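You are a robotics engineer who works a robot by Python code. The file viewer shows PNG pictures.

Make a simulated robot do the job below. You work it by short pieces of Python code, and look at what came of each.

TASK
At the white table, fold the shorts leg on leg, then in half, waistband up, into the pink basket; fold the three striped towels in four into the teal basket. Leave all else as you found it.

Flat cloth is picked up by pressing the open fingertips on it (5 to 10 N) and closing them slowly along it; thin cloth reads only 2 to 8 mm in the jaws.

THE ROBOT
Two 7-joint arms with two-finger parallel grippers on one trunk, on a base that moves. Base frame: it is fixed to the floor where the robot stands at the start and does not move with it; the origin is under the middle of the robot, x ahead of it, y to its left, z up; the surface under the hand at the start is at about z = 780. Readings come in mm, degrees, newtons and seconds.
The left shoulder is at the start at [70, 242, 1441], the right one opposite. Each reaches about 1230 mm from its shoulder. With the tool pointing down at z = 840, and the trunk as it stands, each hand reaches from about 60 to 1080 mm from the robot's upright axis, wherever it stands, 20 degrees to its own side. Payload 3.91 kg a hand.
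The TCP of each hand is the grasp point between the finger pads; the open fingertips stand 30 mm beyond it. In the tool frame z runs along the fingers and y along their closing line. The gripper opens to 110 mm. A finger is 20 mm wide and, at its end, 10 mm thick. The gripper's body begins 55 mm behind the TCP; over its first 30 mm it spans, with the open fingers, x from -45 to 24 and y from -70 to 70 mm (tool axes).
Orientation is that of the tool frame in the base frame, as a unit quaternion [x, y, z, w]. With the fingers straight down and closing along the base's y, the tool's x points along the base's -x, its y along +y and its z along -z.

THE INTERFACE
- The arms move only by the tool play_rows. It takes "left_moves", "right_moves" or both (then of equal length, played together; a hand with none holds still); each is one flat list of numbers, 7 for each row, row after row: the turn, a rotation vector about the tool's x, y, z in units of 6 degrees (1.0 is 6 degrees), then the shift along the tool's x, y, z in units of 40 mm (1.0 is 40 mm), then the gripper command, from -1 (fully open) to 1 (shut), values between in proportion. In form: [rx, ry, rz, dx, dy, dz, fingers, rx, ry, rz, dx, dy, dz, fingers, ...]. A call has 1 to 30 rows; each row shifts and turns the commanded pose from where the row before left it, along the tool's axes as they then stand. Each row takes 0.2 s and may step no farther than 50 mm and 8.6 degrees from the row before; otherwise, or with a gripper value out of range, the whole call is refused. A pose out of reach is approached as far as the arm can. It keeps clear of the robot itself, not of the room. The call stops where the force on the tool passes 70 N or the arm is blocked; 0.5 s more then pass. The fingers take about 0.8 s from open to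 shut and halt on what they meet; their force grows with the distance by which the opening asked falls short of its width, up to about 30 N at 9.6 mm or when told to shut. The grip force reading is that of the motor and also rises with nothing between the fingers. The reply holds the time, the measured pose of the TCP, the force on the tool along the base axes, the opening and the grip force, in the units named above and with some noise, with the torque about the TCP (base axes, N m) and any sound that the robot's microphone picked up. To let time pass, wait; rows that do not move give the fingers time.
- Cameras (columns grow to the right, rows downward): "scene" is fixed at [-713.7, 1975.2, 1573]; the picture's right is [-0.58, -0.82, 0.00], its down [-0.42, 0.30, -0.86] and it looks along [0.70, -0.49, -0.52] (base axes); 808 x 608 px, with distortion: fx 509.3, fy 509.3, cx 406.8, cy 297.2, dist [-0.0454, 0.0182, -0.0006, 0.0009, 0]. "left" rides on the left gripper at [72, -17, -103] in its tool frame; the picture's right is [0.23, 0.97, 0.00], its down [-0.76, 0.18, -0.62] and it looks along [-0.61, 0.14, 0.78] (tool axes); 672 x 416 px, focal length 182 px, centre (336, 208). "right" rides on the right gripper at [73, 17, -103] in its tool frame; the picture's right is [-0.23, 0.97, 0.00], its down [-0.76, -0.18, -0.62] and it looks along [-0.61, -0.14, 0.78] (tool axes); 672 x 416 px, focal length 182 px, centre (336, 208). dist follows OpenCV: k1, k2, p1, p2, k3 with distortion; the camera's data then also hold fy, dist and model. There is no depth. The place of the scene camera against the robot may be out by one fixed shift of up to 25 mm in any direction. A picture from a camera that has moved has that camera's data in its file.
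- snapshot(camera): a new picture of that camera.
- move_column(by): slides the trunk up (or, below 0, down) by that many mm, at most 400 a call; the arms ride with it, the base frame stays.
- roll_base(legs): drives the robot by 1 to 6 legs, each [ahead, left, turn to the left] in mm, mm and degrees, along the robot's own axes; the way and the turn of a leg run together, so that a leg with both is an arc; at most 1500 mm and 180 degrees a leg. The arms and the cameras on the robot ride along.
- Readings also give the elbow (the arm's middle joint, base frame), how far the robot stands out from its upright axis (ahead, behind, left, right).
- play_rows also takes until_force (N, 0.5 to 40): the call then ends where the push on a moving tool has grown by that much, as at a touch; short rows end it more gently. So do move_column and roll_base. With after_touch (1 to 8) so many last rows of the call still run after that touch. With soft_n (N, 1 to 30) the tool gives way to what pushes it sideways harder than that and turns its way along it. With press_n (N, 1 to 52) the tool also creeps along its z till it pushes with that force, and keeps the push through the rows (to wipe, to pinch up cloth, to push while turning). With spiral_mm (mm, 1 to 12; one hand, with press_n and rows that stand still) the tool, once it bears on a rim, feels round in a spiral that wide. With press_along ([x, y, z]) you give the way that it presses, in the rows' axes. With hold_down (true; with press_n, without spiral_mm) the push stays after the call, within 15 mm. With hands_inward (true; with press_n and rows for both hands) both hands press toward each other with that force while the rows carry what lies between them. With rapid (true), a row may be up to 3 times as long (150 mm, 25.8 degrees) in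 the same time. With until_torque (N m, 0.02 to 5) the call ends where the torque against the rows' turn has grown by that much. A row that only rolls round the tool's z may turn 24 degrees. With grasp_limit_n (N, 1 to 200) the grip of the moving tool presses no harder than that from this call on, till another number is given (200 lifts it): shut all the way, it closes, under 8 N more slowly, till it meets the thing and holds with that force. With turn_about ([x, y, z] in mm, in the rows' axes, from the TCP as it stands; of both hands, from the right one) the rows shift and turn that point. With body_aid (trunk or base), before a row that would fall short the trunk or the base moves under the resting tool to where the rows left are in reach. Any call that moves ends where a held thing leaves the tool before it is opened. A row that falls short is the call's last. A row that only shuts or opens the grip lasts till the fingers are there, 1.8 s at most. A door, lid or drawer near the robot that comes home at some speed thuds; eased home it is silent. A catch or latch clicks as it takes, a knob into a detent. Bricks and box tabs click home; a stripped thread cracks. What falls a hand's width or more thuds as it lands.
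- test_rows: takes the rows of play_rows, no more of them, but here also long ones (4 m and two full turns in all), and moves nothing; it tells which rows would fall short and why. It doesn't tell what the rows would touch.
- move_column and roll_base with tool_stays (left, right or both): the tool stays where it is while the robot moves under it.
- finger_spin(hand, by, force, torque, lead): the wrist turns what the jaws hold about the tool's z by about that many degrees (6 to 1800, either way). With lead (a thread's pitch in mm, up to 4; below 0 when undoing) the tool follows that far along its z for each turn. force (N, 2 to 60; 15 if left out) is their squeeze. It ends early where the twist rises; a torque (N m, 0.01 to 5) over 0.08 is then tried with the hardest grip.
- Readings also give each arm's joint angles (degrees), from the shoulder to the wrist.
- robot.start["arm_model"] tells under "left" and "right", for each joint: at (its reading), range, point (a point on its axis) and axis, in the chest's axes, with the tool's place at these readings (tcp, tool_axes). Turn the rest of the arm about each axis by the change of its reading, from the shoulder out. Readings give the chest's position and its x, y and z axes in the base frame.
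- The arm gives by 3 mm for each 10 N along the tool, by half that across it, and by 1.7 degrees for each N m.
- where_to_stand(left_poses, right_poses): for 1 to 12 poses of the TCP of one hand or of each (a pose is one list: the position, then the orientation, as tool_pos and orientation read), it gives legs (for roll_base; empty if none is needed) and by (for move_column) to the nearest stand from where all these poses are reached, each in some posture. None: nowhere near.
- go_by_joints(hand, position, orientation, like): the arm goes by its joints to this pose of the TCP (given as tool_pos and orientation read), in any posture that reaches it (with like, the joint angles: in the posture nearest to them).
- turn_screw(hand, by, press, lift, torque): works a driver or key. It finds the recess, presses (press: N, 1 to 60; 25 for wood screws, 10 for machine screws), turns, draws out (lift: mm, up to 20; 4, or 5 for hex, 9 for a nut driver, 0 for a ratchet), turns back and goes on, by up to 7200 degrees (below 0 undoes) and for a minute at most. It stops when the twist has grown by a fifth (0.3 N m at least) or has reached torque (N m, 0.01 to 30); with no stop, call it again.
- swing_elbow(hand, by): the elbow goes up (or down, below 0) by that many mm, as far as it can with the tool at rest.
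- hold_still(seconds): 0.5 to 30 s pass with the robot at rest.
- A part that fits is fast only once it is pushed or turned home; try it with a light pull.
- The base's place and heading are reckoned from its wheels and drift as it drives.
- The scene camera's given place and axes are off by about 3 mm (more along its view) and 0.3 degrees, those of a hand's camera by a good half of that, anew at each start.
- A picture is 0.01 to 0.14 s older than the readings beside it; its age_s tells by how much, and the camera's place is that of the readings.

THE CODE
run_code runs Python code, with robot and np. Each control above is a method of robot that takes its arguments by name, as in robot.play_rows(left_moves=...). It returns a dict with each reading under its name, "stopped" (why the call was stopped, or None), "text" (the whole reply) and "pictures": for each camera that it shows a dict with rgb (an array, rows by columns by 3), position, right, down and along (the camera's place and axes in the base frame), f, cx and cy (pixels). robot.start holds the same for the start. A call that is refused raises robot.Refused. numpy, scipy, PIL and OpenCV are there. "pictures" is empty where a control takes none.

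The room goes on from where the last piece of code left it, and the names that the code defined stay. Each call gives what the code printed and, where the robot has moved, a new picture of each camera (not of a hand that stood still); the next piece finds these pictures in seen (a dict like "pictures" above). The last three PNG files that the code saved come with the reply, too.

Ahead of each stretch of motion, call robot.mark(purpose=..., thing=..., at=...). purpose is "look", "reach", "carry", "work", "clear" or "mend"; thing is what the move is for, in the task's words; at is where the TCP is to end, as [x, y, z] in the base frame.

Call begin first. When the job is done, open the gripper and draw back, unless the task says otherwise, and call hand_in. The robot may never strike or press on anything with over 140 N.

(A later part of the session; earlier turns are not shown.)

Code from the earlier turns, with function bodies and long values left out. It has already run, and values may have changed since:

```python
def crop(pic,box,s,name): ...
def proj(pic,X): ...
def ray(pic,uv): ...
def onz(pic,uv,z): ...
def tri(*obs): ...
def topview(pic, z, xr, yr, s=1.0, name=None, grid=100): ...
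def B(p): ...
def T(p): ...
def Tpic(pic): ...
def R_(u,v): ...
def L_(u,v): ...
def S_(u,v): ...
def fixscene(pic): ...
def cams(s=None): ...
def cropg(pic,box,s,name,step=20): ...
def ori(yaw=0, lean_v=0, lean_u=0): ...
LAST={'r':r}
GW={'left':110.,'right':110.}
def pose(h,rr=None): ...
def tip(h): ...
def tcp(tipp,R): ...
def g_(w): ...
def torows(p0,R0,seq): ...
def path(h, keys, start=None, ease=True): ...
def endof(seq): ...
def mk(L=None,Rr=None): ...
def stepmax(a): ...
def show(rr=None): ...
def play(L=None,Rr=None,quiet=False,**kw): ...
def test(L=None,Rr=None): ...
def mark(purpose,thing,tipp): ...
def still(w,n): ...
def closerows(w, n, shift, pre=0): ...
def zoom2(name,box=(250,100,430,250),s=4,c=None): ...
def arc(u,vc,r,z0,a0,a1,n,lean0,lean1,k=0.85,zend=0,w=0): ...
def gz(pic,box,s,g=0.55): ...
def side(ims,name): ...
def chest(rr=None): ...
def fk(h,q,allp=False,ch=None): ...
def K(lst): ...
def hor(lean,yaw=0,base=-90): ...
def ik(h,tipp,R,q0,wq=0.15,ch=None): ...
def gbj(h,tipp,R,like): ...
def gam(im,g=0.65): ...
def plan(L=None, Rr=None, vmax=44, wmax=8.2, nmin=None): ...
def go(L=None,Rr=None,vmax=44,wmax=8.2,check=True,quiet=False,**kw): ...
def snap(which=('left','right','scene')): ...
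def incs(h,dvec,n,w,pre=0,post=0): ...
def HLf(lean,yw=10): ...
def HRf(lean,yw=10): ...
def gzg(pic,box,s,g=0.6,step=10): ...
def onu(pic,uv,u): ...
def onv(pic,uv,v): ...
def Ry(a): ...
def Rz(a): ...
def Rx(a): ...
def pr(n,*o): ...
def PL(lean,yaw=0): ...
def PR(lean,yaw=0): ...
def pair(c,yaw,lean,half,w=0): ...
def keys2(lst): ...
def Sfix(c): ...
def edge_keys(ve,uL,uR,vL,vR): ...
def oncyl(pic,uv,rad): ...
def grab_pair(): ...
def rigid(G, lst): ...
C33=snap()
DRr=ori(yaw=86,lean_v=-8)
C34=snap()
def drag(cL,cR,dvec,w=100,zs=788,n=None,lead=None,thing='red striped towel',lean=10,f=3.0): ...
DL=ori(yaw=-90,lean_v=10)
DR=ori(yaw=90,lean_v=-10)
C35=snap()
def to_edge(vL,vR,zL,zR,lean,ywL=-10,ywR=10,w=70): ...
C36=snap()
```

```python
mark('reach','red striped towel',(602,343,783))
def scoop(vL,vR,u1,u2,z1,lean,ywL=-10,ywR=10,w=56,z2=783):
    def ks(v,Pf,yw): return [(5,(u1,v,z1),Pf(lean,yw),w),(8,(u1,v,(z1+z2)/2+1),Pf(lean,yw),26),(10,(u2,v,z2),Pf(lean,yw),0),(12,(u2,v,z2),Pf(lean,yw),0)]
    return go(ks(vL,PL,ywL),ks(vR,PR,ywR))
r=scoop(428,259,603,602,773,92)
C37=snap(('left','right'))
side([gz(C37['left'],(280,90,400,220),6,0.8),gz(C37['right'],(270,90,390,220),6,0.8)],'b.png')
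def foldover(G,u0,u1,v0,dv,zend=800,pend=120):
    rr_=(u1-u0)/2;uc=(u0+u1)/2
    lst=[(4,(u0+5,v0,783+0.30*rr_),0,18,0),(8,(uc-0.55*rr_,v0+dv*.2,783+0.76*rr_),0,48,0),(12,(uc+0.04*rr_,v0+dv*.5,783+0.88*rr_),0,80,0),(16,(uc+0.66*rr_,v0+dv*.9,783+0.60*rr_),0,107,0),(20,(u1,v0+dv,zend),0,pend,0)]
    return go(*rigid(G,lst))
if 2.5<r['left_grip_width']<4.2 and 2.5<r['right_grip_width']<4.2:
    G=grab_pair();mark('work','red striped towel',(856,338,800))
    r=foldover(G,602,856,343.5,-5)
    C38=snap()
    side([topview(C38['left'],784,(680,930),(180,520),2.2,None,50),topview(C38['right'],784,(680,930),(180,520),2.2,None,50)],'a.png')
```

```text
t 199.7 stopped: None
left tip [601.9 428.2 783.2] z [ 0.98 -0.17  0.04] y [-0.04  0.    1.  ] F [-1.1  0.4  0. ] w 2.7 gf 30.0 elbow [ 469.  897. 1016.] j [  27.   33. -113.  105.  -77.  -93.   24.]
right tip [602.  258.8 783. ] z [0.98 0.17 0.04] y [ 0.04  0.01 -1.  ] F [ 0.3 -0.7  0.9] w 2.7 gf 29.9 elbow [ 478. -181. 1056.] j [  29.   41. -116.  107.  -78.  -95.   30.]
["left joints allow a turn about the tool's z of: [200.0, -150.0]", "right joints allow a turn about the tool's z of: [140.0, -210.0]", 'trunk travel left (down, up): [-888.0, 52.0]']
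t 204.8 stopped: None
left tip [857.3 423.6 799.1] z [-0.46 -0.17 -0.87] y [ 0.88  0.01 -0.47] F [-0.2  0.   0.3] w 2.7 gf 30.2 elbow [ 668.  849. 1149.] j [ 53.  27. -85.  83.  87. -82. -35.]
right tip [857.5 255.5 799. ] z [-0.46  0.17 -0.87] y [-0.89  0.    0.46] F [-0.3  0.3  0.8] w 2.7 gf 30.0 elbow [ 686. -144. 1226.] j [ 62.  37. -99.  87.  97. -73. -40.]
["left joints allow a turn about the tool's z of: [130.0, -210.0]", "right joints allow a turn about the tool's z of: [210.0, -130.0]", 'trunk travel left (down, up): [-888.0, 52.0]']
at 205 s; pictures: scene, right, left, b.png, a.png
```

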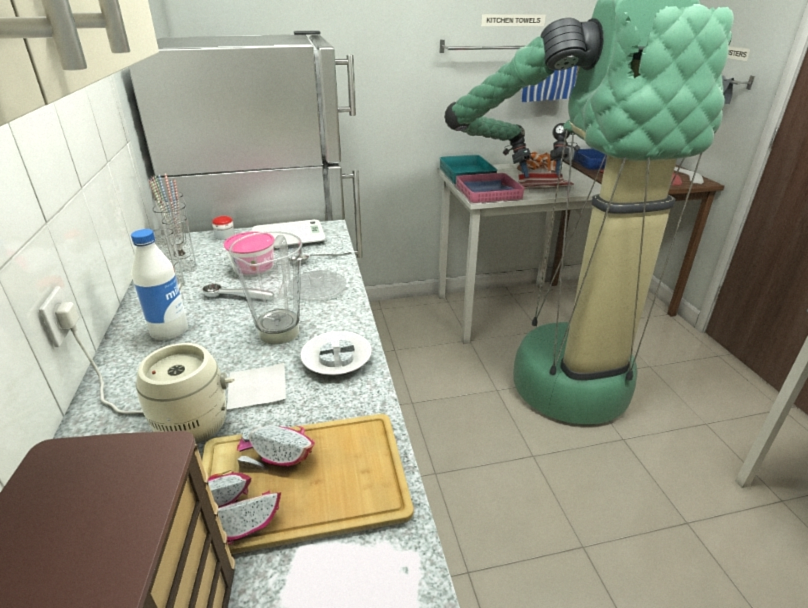

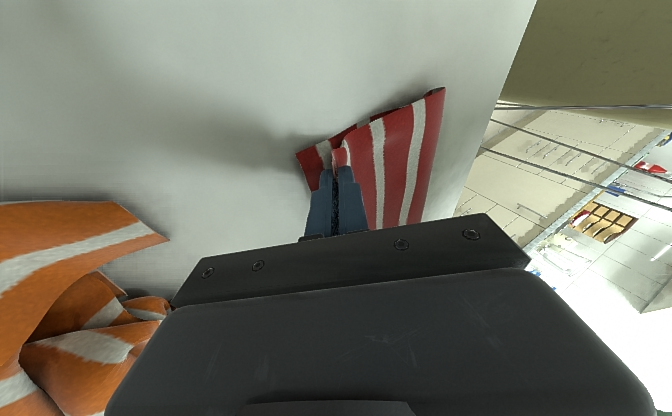

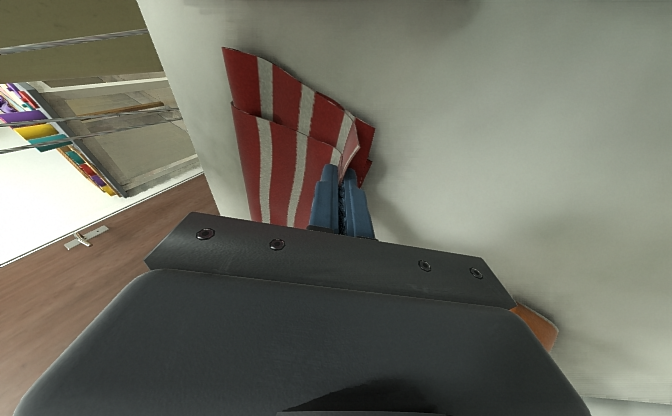

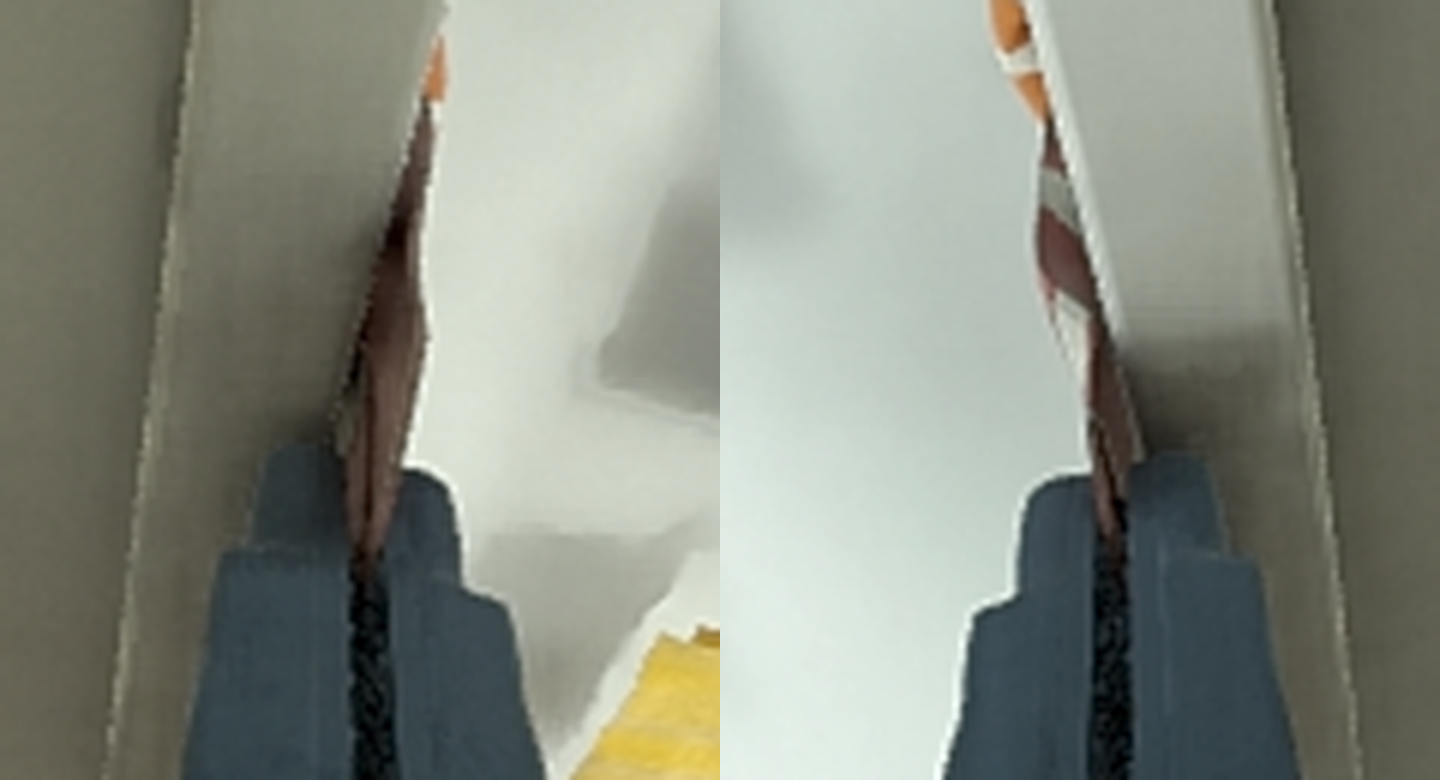

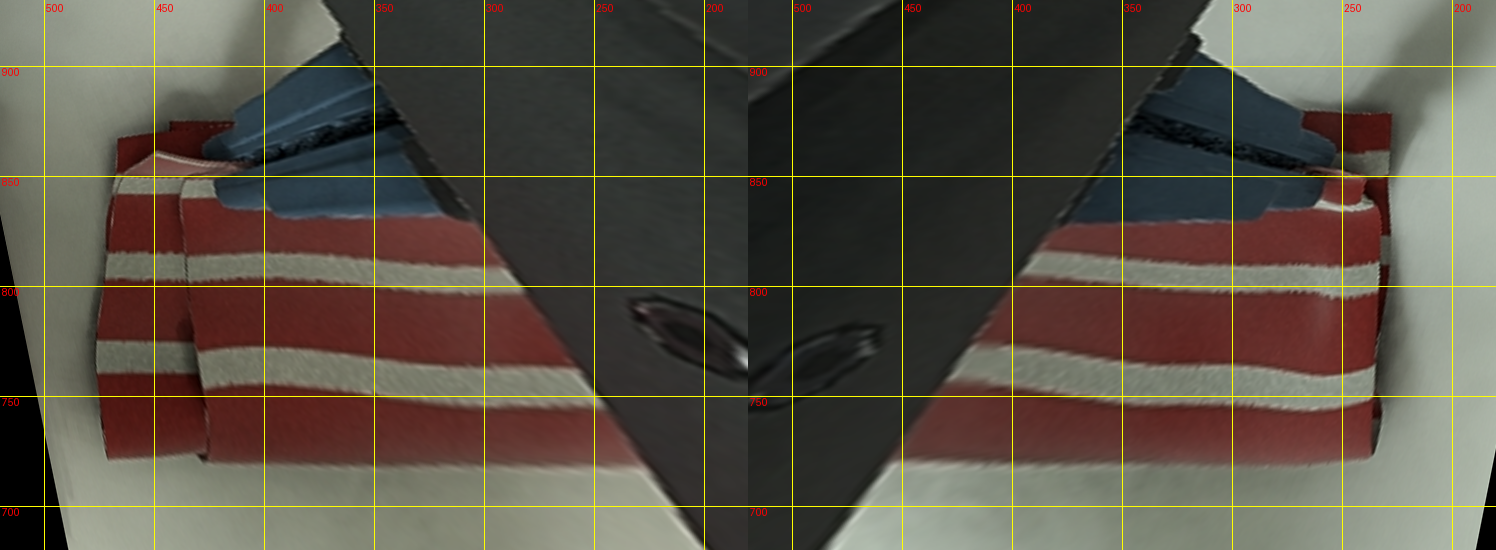

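```python
def release_lead(uc,vL,vR,w=70,lean=10):
    out=[]
    for h,v,Dn in (('left',vL,ori(yaw=-90,lean_v=lean)),('right',vR,ori(yaw=90,lean_v=-lean))):
        p=tip(h);R=pose(h)[1]
        out.append([(2,p+[2,0,1],R,24),(6,p+[22,0,26],Ry(-6)*R,34),(13,(uc+3,v,824),Dn,w)])
    return out
mark('clear','red striped towel',(818,340,824))
drag((815,415),(815,272),(-150,10,0),w=70,zs=792,lead=release_lead(815,415,272))
C39=snap(('left','right'))
side([topview(C39['left'],786,(540,760),(180,520),2.2,None,50),topview(C39['right'],786,(540,760),(180,520),2.2,None,50)],'a.png')
mark('reach','red striped towel',(600,355,783))
r=to_edge(425,282,782,782,80,ywL=5,ywR=14,w=60)
C40=snap(('left','right'))
side([gzg(C40['left'],(260,70,400,240),5,0.8),gzg(C40['right'],(270,70,410,240),5,0.8)],'b.png')
```

```text
t 213.3 stopped: None
left tip [664.8 423.1 786.2] z [-0.   -0.18 -0.98] y [ 1. -0. -0.] F [0.7 0.2 3.2] w 69.7 gf 0.1 elbow [ 573.  942. 1123.] j [ 44.  39. -93. 117.  44. -70.  -8.]
right tip [664.7 282.4 786.1] z [-0.    0.17 -0.99] y [-1.  0.  0.] F [-0.3 -0.1  1.2] w 70.0 gf 0.1 elbow [ 606. -214. 1199.] j [  54.   46. -105.  120.   45.  -61.   -3.]
["left joints allow a turn about the tool's z of: [200.0, -240.0]", "right joints allow a turn about the tool's z of: [250.0, -200.0]", 'trunk travel left (down, up): [-888.0, 52.0]']
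t 217.2 stopped: None
left tip [555.8 421.6 780.8] z [ 0.98  0.09 -0.17] y [0.17 0.02 0.98] F [-1.4  0.2  0.5] w 61.5 gf 0.1 elbow [398. 873. 978.] j [  17.   31. -104.  109.  -67. -100.   16.]
right tip [556.4 271.5 782.1] z [ 0.95  0.25 -0.17] y [-0.17 -0.04 -0.98] F [ 0.3 -0.5  1.1] w 60.9 gf 0.1 elbow [ 475. -196. 1068.] j [  29.   43. -119.  114.  -71.  -89.   26.]
["left joints allow a turn about the tool's z of: [190.0, -160.0]", "right joints allow a turn about the tool's z of: [150.0, -200.0]", 'trunk travel left (down, up): [-888.0, 52.0]']
at 217 s; pictures: scene, right, left, a.png, b.png
```

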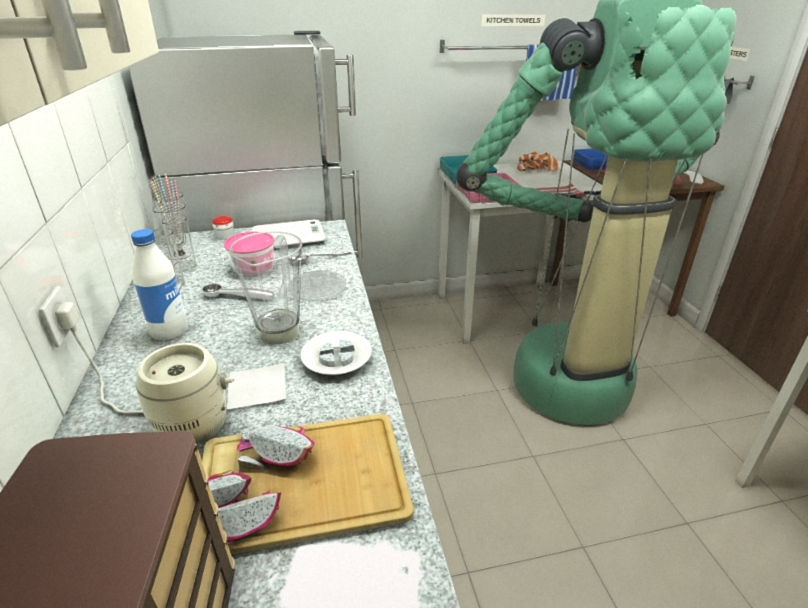

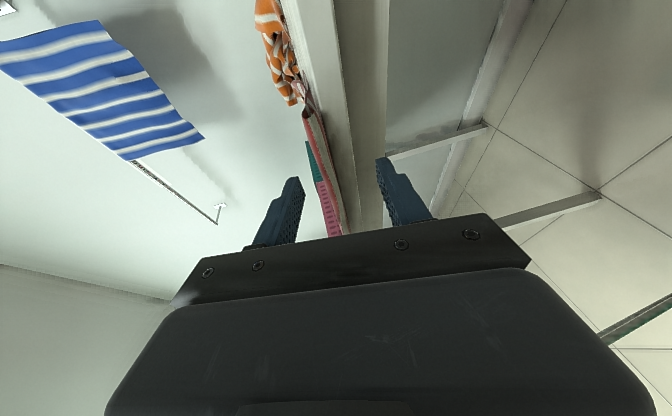

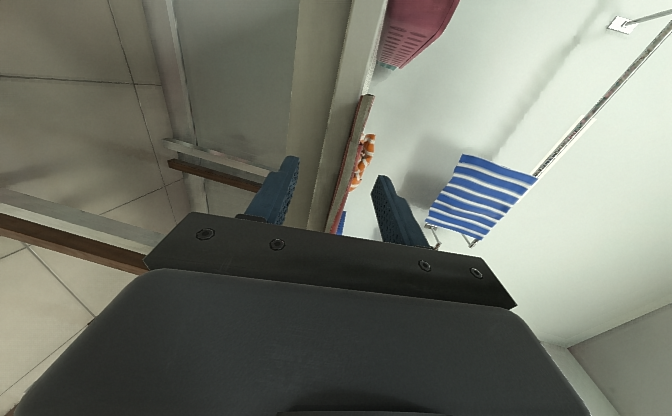

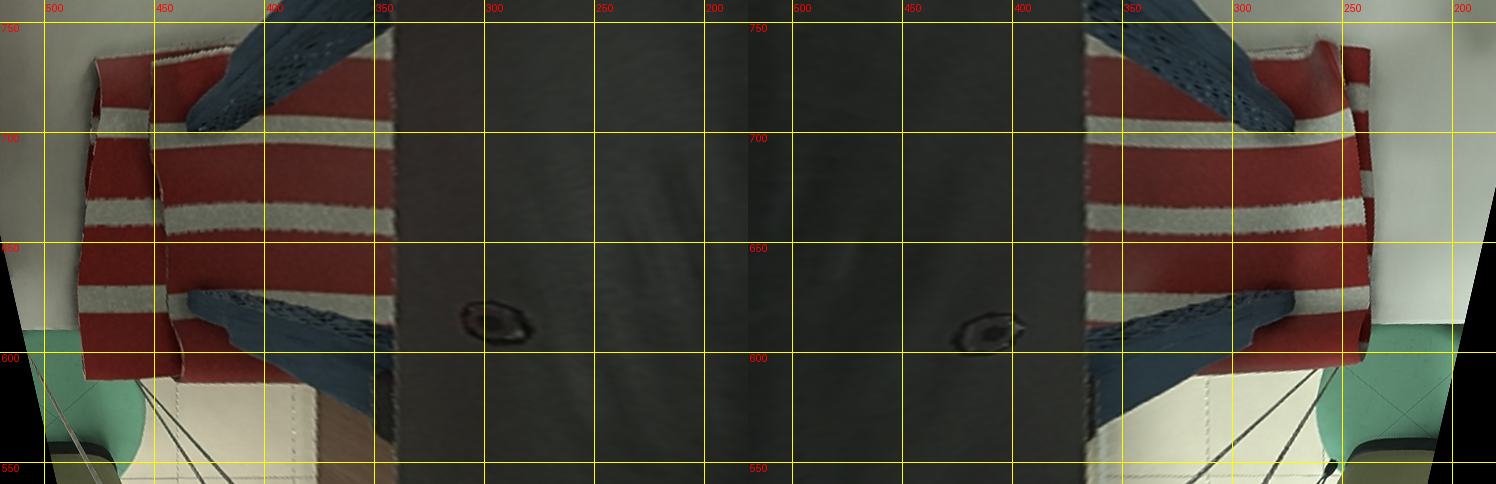

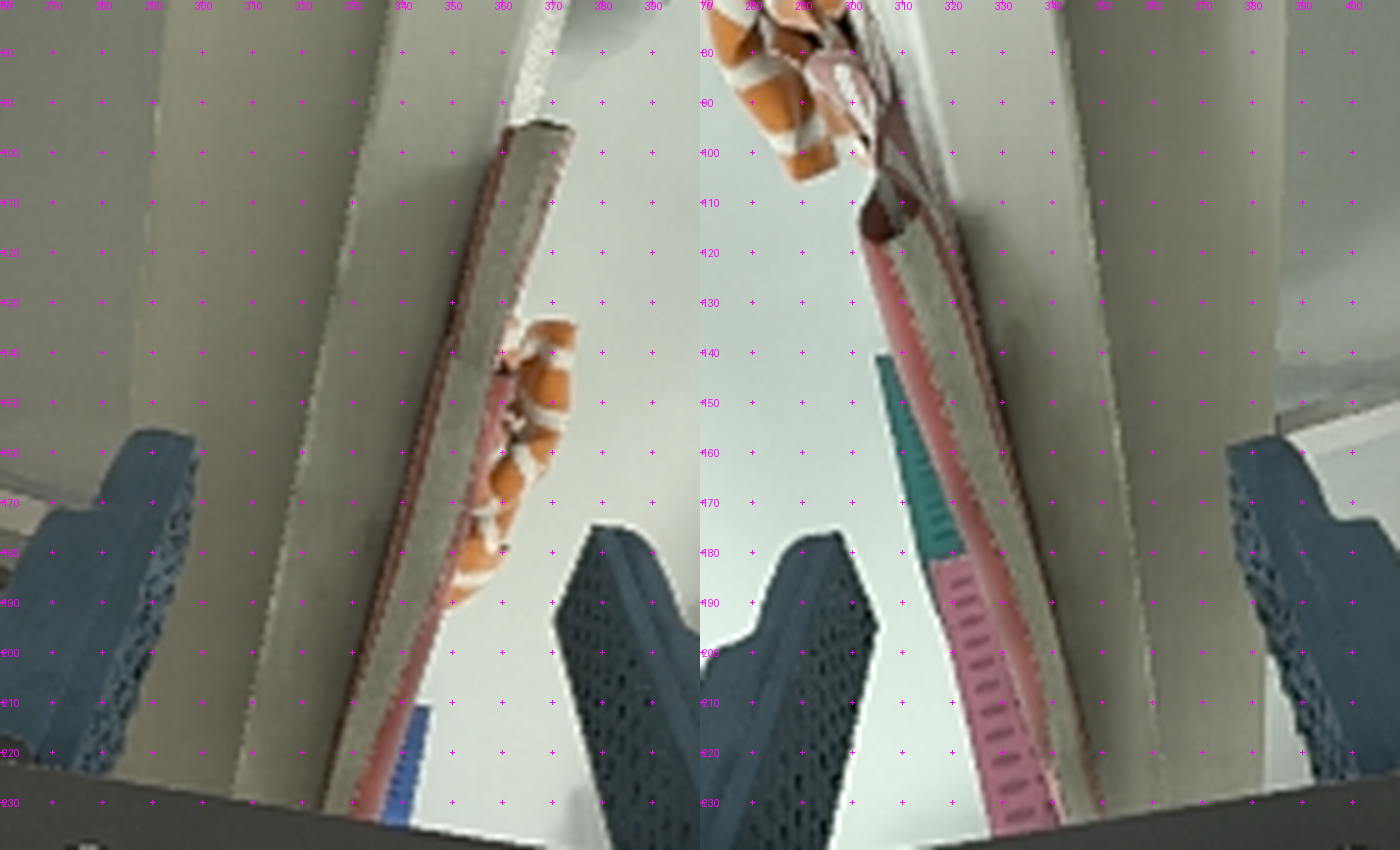

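```python
mark('reach','red striped towel',(605,351,785))
r=scoop(423,281,604,605,783,80,ywL=5,ywR=14,w=50,z2=784)
G=grab_pair();print(G['dl'])
def basket_keys(uc,v0,dz=0,vend=733,P0=80):
    return [(4,(615,v0+3,830),0,22,0),(9,(690,v0+25,915),-14,56,0),(15,(830,440,955+dz),-58,72,0),(20,(965,510,955+dz),-88,70,0),(24,(uc,595,938+dz),-90,66,0),(27,(uc,660,897+dz),-90,62,0),(30,(uc,703,860+dz),-90,60,0),(34,(uc,vend,797+dz),-90,62,0)]
Lk,Rk=rigid(G,basket_keys(1002,352));La,Ra=plan(Lk,Rk);print(len(La));test(La[1::2],Ra[1::2])
```

```text
t 225.7 stopped: None
left tip [604.7 422.4 784.1] z [ 0.98  0.08 -0.18] y [0.18 0.01 0.98] F [-1.3  0.2  0.2] w 6.5 gf 9.3 elbow [421. 877. 986.] j [  20.   31. -101.  109.  -64.  -97.   16.]
right tip [603.7 280.7 784.2] z [ 0.96  0.23 -0.18] y [-0.17 -0.05 -0.98] F [ 0.6 -0.6  2.6] w 3.7 gf 30.4 elbow [ 495. -192. 1074.] j [  32.   42. -117.  114.  -67.  -87.   25.]
["left joints allow a turn about the tool's z of: [200.0, -160.0]", "right joints allow a turn about the tool's z of: [150.0, -210.0]", 'trunk travel left (down, up): [-888.0, 52.0]']
[ 0.48505313 70.87069087 -0.08531134]
34
left_moves 17 rows; max step 70.3 mm 15.6 deg
right_moves 17 rows; max step 72.4 mm 15.6 deg
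every row is in reach
at 226 s; pictures: scene, right, left
```

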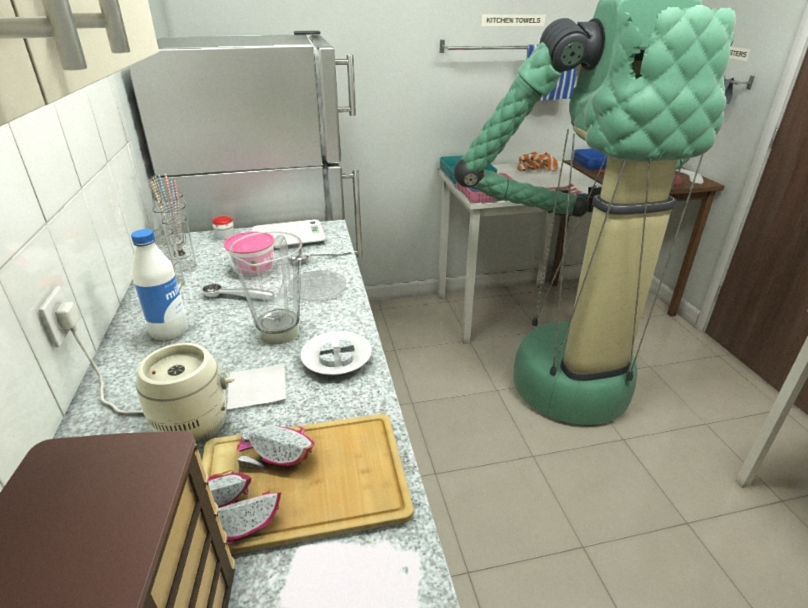

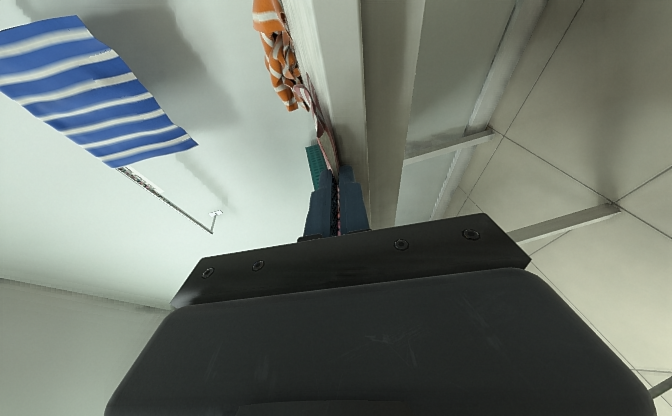

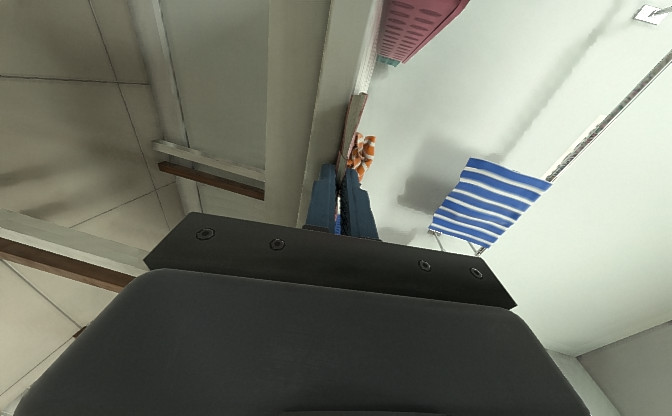

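```python
mark('carry','red striped towel',(1002,733,797))
r=go(Lk,Rk)
C41=snap()
side([gz(C41['left'],(240,40,540,250),3,0.7),gz(C41['right'],(150,40,450,250),3,0.7)],'a.png')
gz(C41['scene'],(420,90,560,210),7,0.8).save('b.png')
```

```text
t 235.6 stopped: None
left tip [1073.6  733.1  798.9] z [ 0.09 -0.3  -0.95] y [ 0.01 -0.95  0.3 ] F [-1.4 -0.6  2. ] w 4.8 gf 29.8 elbow [ 609.  969. 1194.] j [  53.   42.  -74.   69.   83.  -59. -159.]
right tip [930.8 733.3 798.4] z [ 0.23 -0.29 -0.93] y [-0.05  0.95 -0.31] F [ 1.7 -0.4  1.2] w 3.7 gf 30.2 elbow [ 690.  347. 1154.] j [ 55. -17. -91.  49.  40. -88.  70.]
["left joints allow a turn about the tool's z of: [10.0, -250.0]", "right joints allow a turn about the tool's z of: [70.0, -240.0]", 'trunk travel left (down, up): [-888.0, 52.0]']
at 236 s; pictures: scene, right, left, a.png, b.png
```

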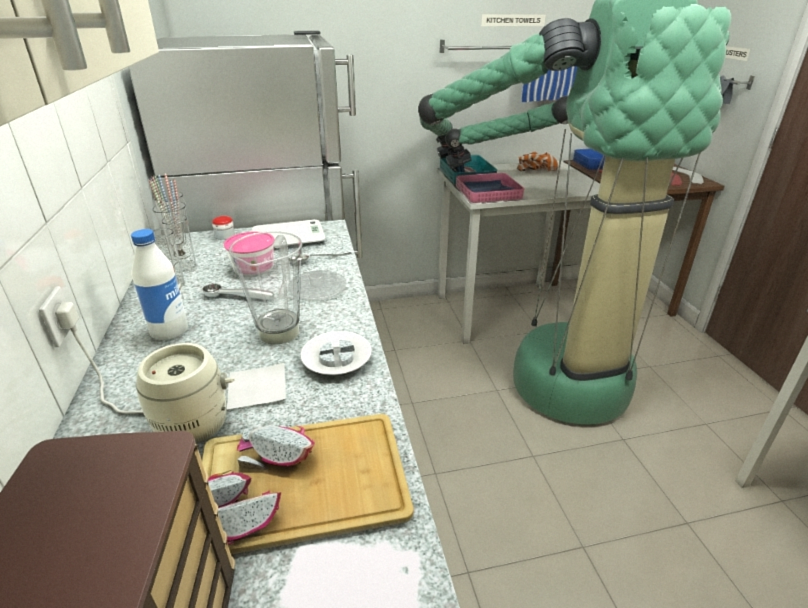

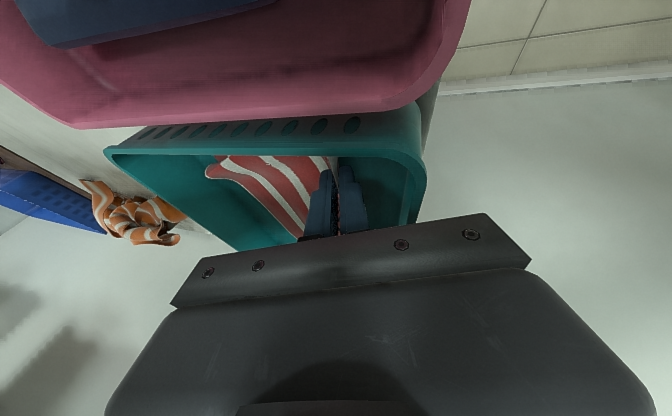

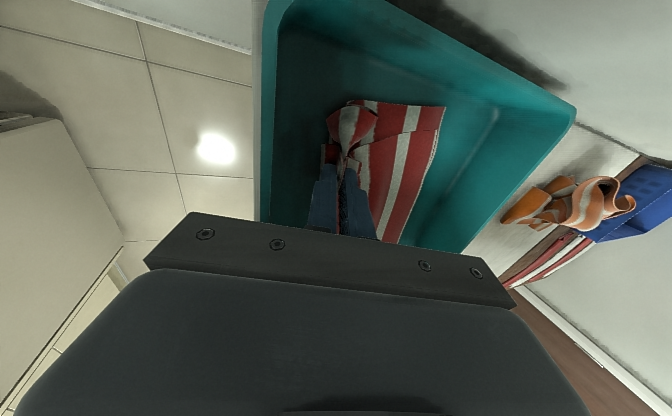

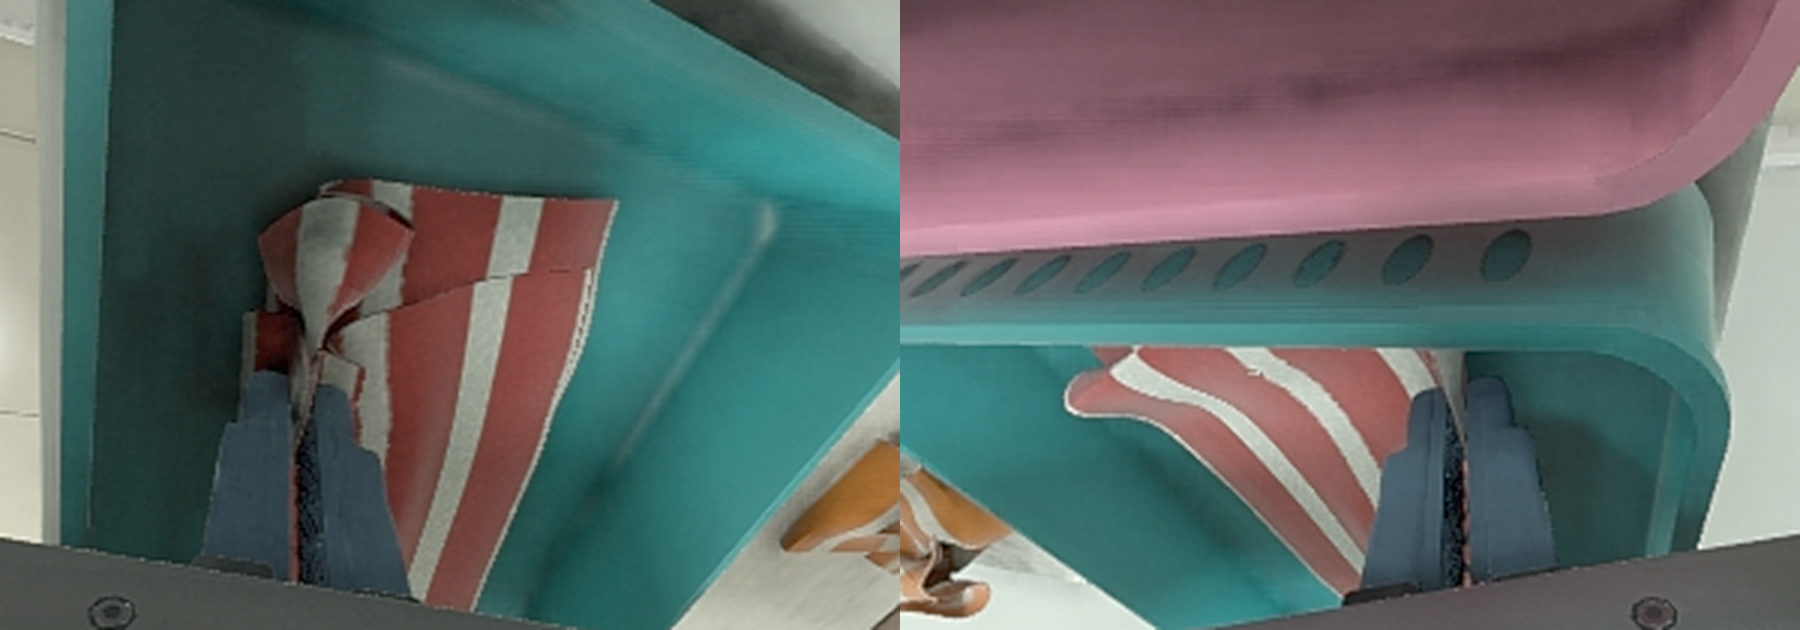

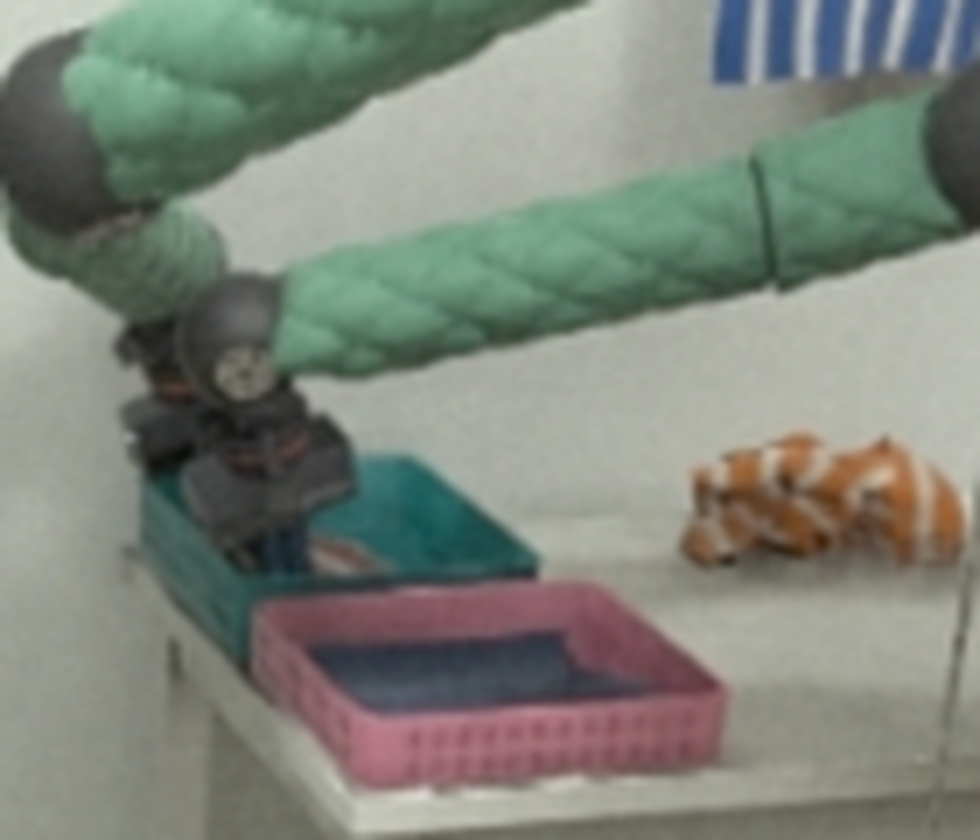

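```python
show()
```

```text
t 235.6 stopped: None
left tip [1073.6  733.1  798.9] z [ 0.09 -0.3  -0.95] y [ 0.01 -0.95  0.3 ] F [-1.4 -0.6  2. ] w 4.8 gf 29.8 elbow [ 609.  969. 1194.] j [  53.   42.  -74.   69.   83.  -59. -159.]
right tip [930.8 733.3 798.4] z [ 0.23 -0.29 -0.93] y [-0.05  0.95 -0.31] F [ 1.7 -0.4  1.2] w 3.7 gf 30.2 elbow [ 690.  347. 1154.] j [ 55. -17. -91.  49.  40. -88.  70.]
["left joints allow a turn about the tool's z of: [10.0, -250.0]", "right joints allow a turn about the tool's z of: [70.0, -240.0]", 'trunk travel left (down, up): [-888.0, 52.0]']
at 236 s; pictures: none, as the robot has not moved
```

```python
S=snap()
side([gz(S['left'],(0,0,672,416),2,0.7)],'a.png')
side([gz(S['right'],(0,0,672,416),2,0.7)],'b.png')
side([gz(S['scene'],(250,100,750,500),3,0.8)],'c.png')
```

```text
at 236 s; pictures: a.png, b.png, c.png
```

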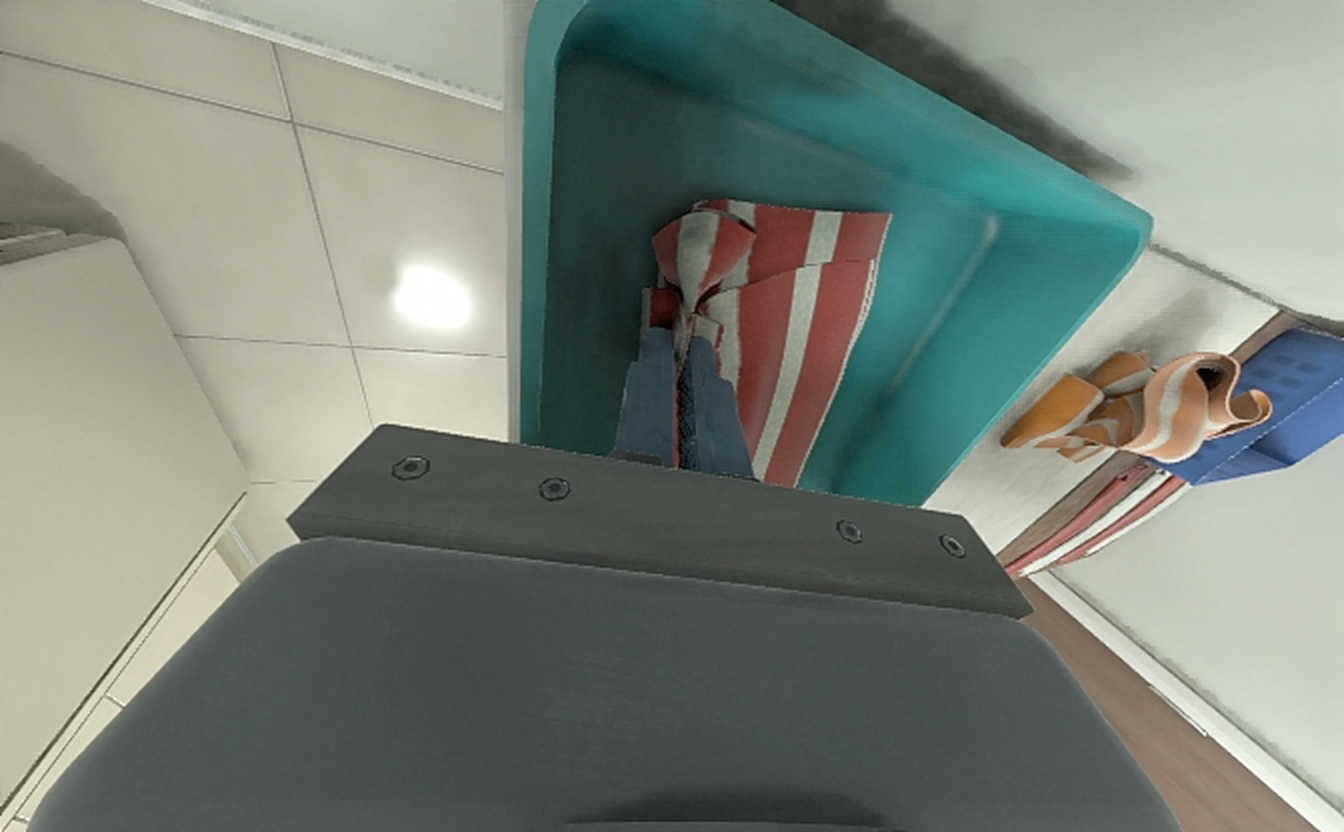

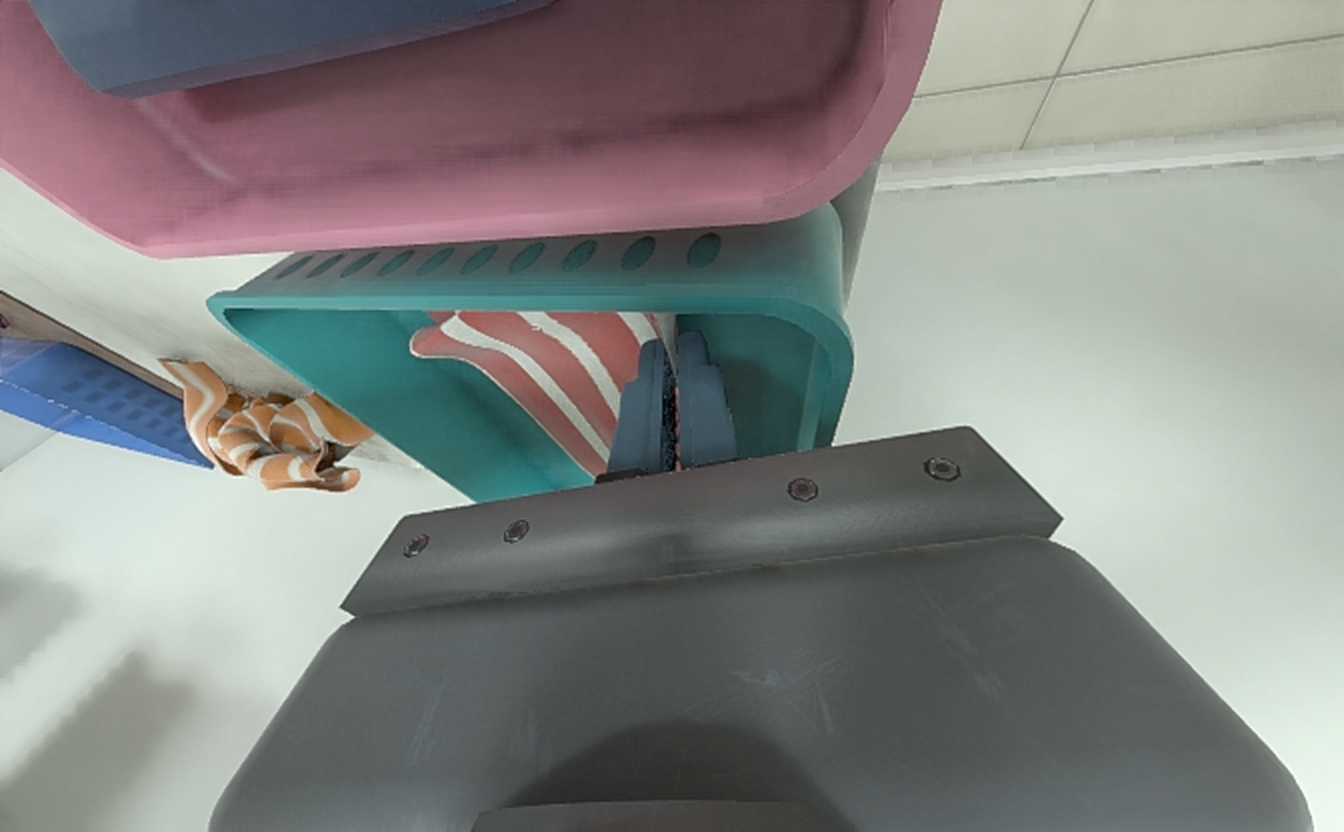

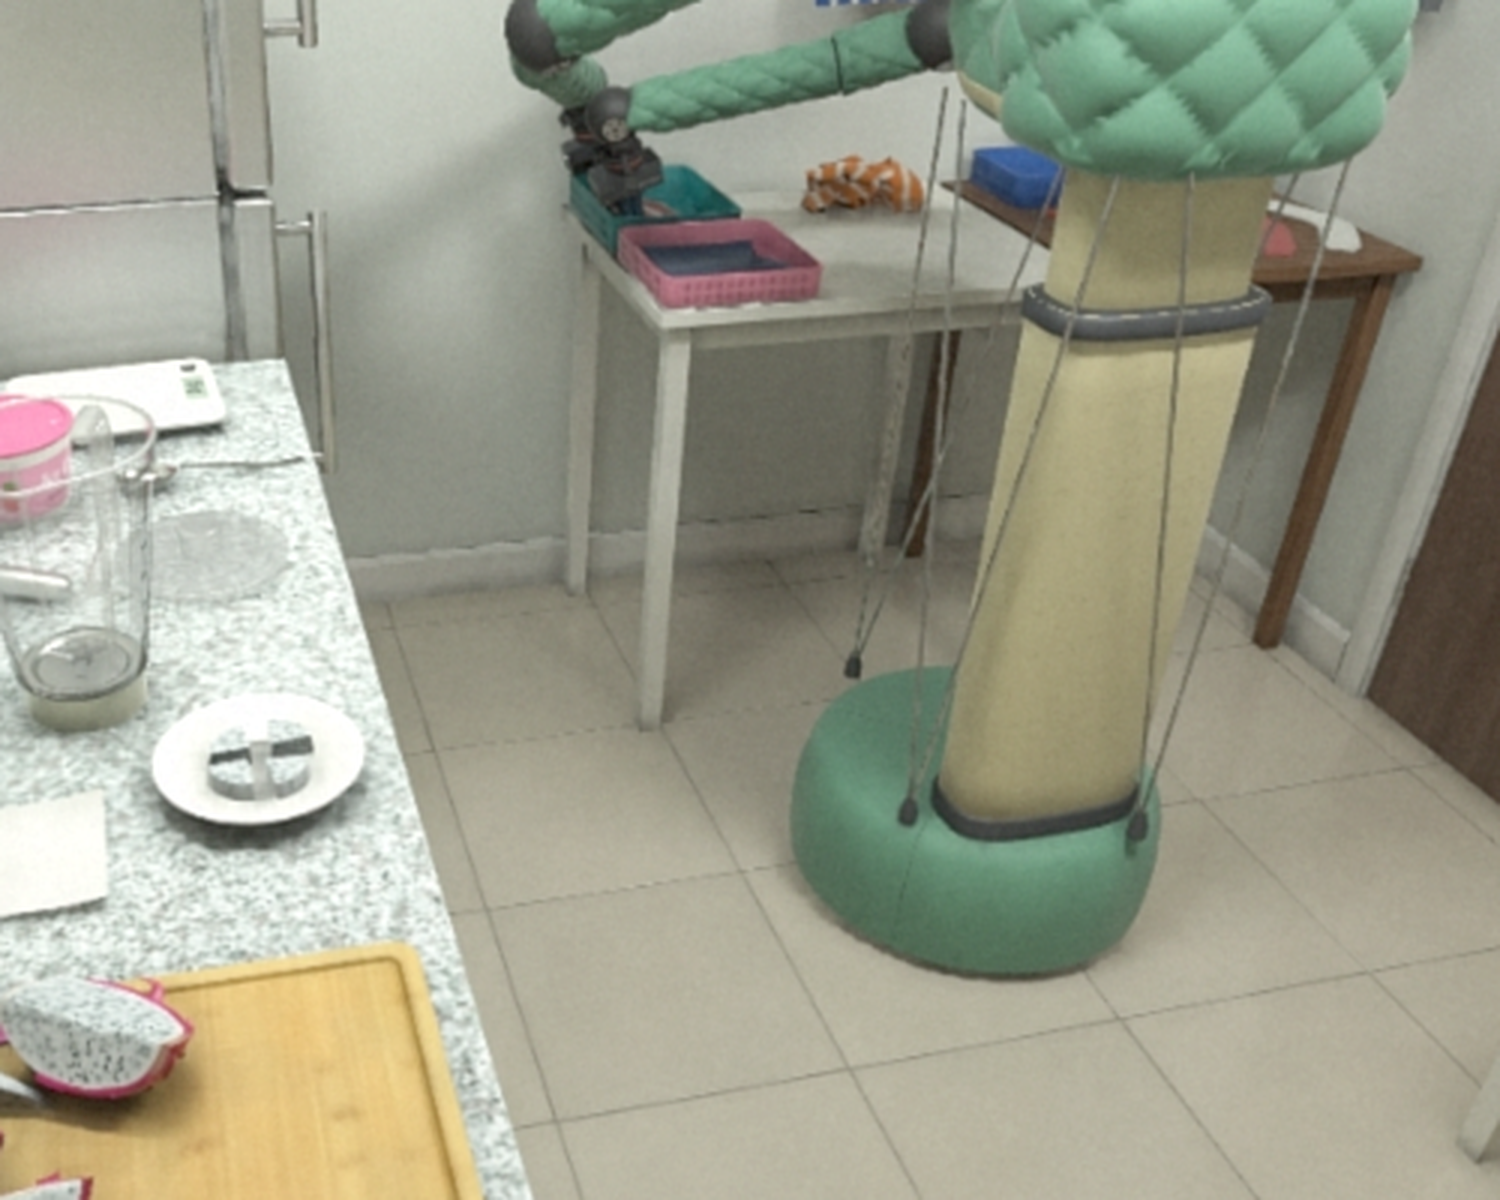

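```python
pl,pr_=tip('left'),tip('right');Rl,Rr_=pose('left')[1],pose('right')[1]
mark('clear','red striped towel',(990,715,930))
def rel(p,R,du):
    return [(2,p+[0,2,2],R,22),(5,p+[0,13,13],R,24),(8,p+[-2,20,50],R,28),(13,p+[du,-25,135],Rz(12)*R,40)]
go(rel(pl,Rl,-30),rel(pr_,Rr_,-25))
S=snap()
side([gz(S['left'],(136,0,536,300),3,0.7)],'a.png')
side([gz(S['right'],(136,0,536,300),3,0.7)],'b.png')
```

```text
t 239.8 stopped: None
left tip [1043.9  705.8  933.5] z [ 0.15 -0.28 -0.95] y [ 0.21 -0.93  0.3 ] F [-0.2  0.  -0.1] w 40.8 gf 0.1 elbow [ 585. 1024. 1248.] j [  57.   50.  -74.   89.   78.  -64. -133.]
right tip [905.7 708.1 933.6] z [ 0.28 -0.24 -0.93] y [-0.24  0.92 -0.31] F [-0.3 -0.3  0.9] w 40.1 gf 0.0 elbow [ 743.  264. 1190.] j [ 62.  -8. -89.  74.  43. -99.  66.]
["left joints allow a turn about the tool's z of: [30.0, -310.0]", "right joints allow a turn about the tool's z of: [130.0, -250.0]", 'trunk travel left (down, up): [-888.0, 52.0]']
at 240 s; pictures: scene, right, left, a.png, b.png
```

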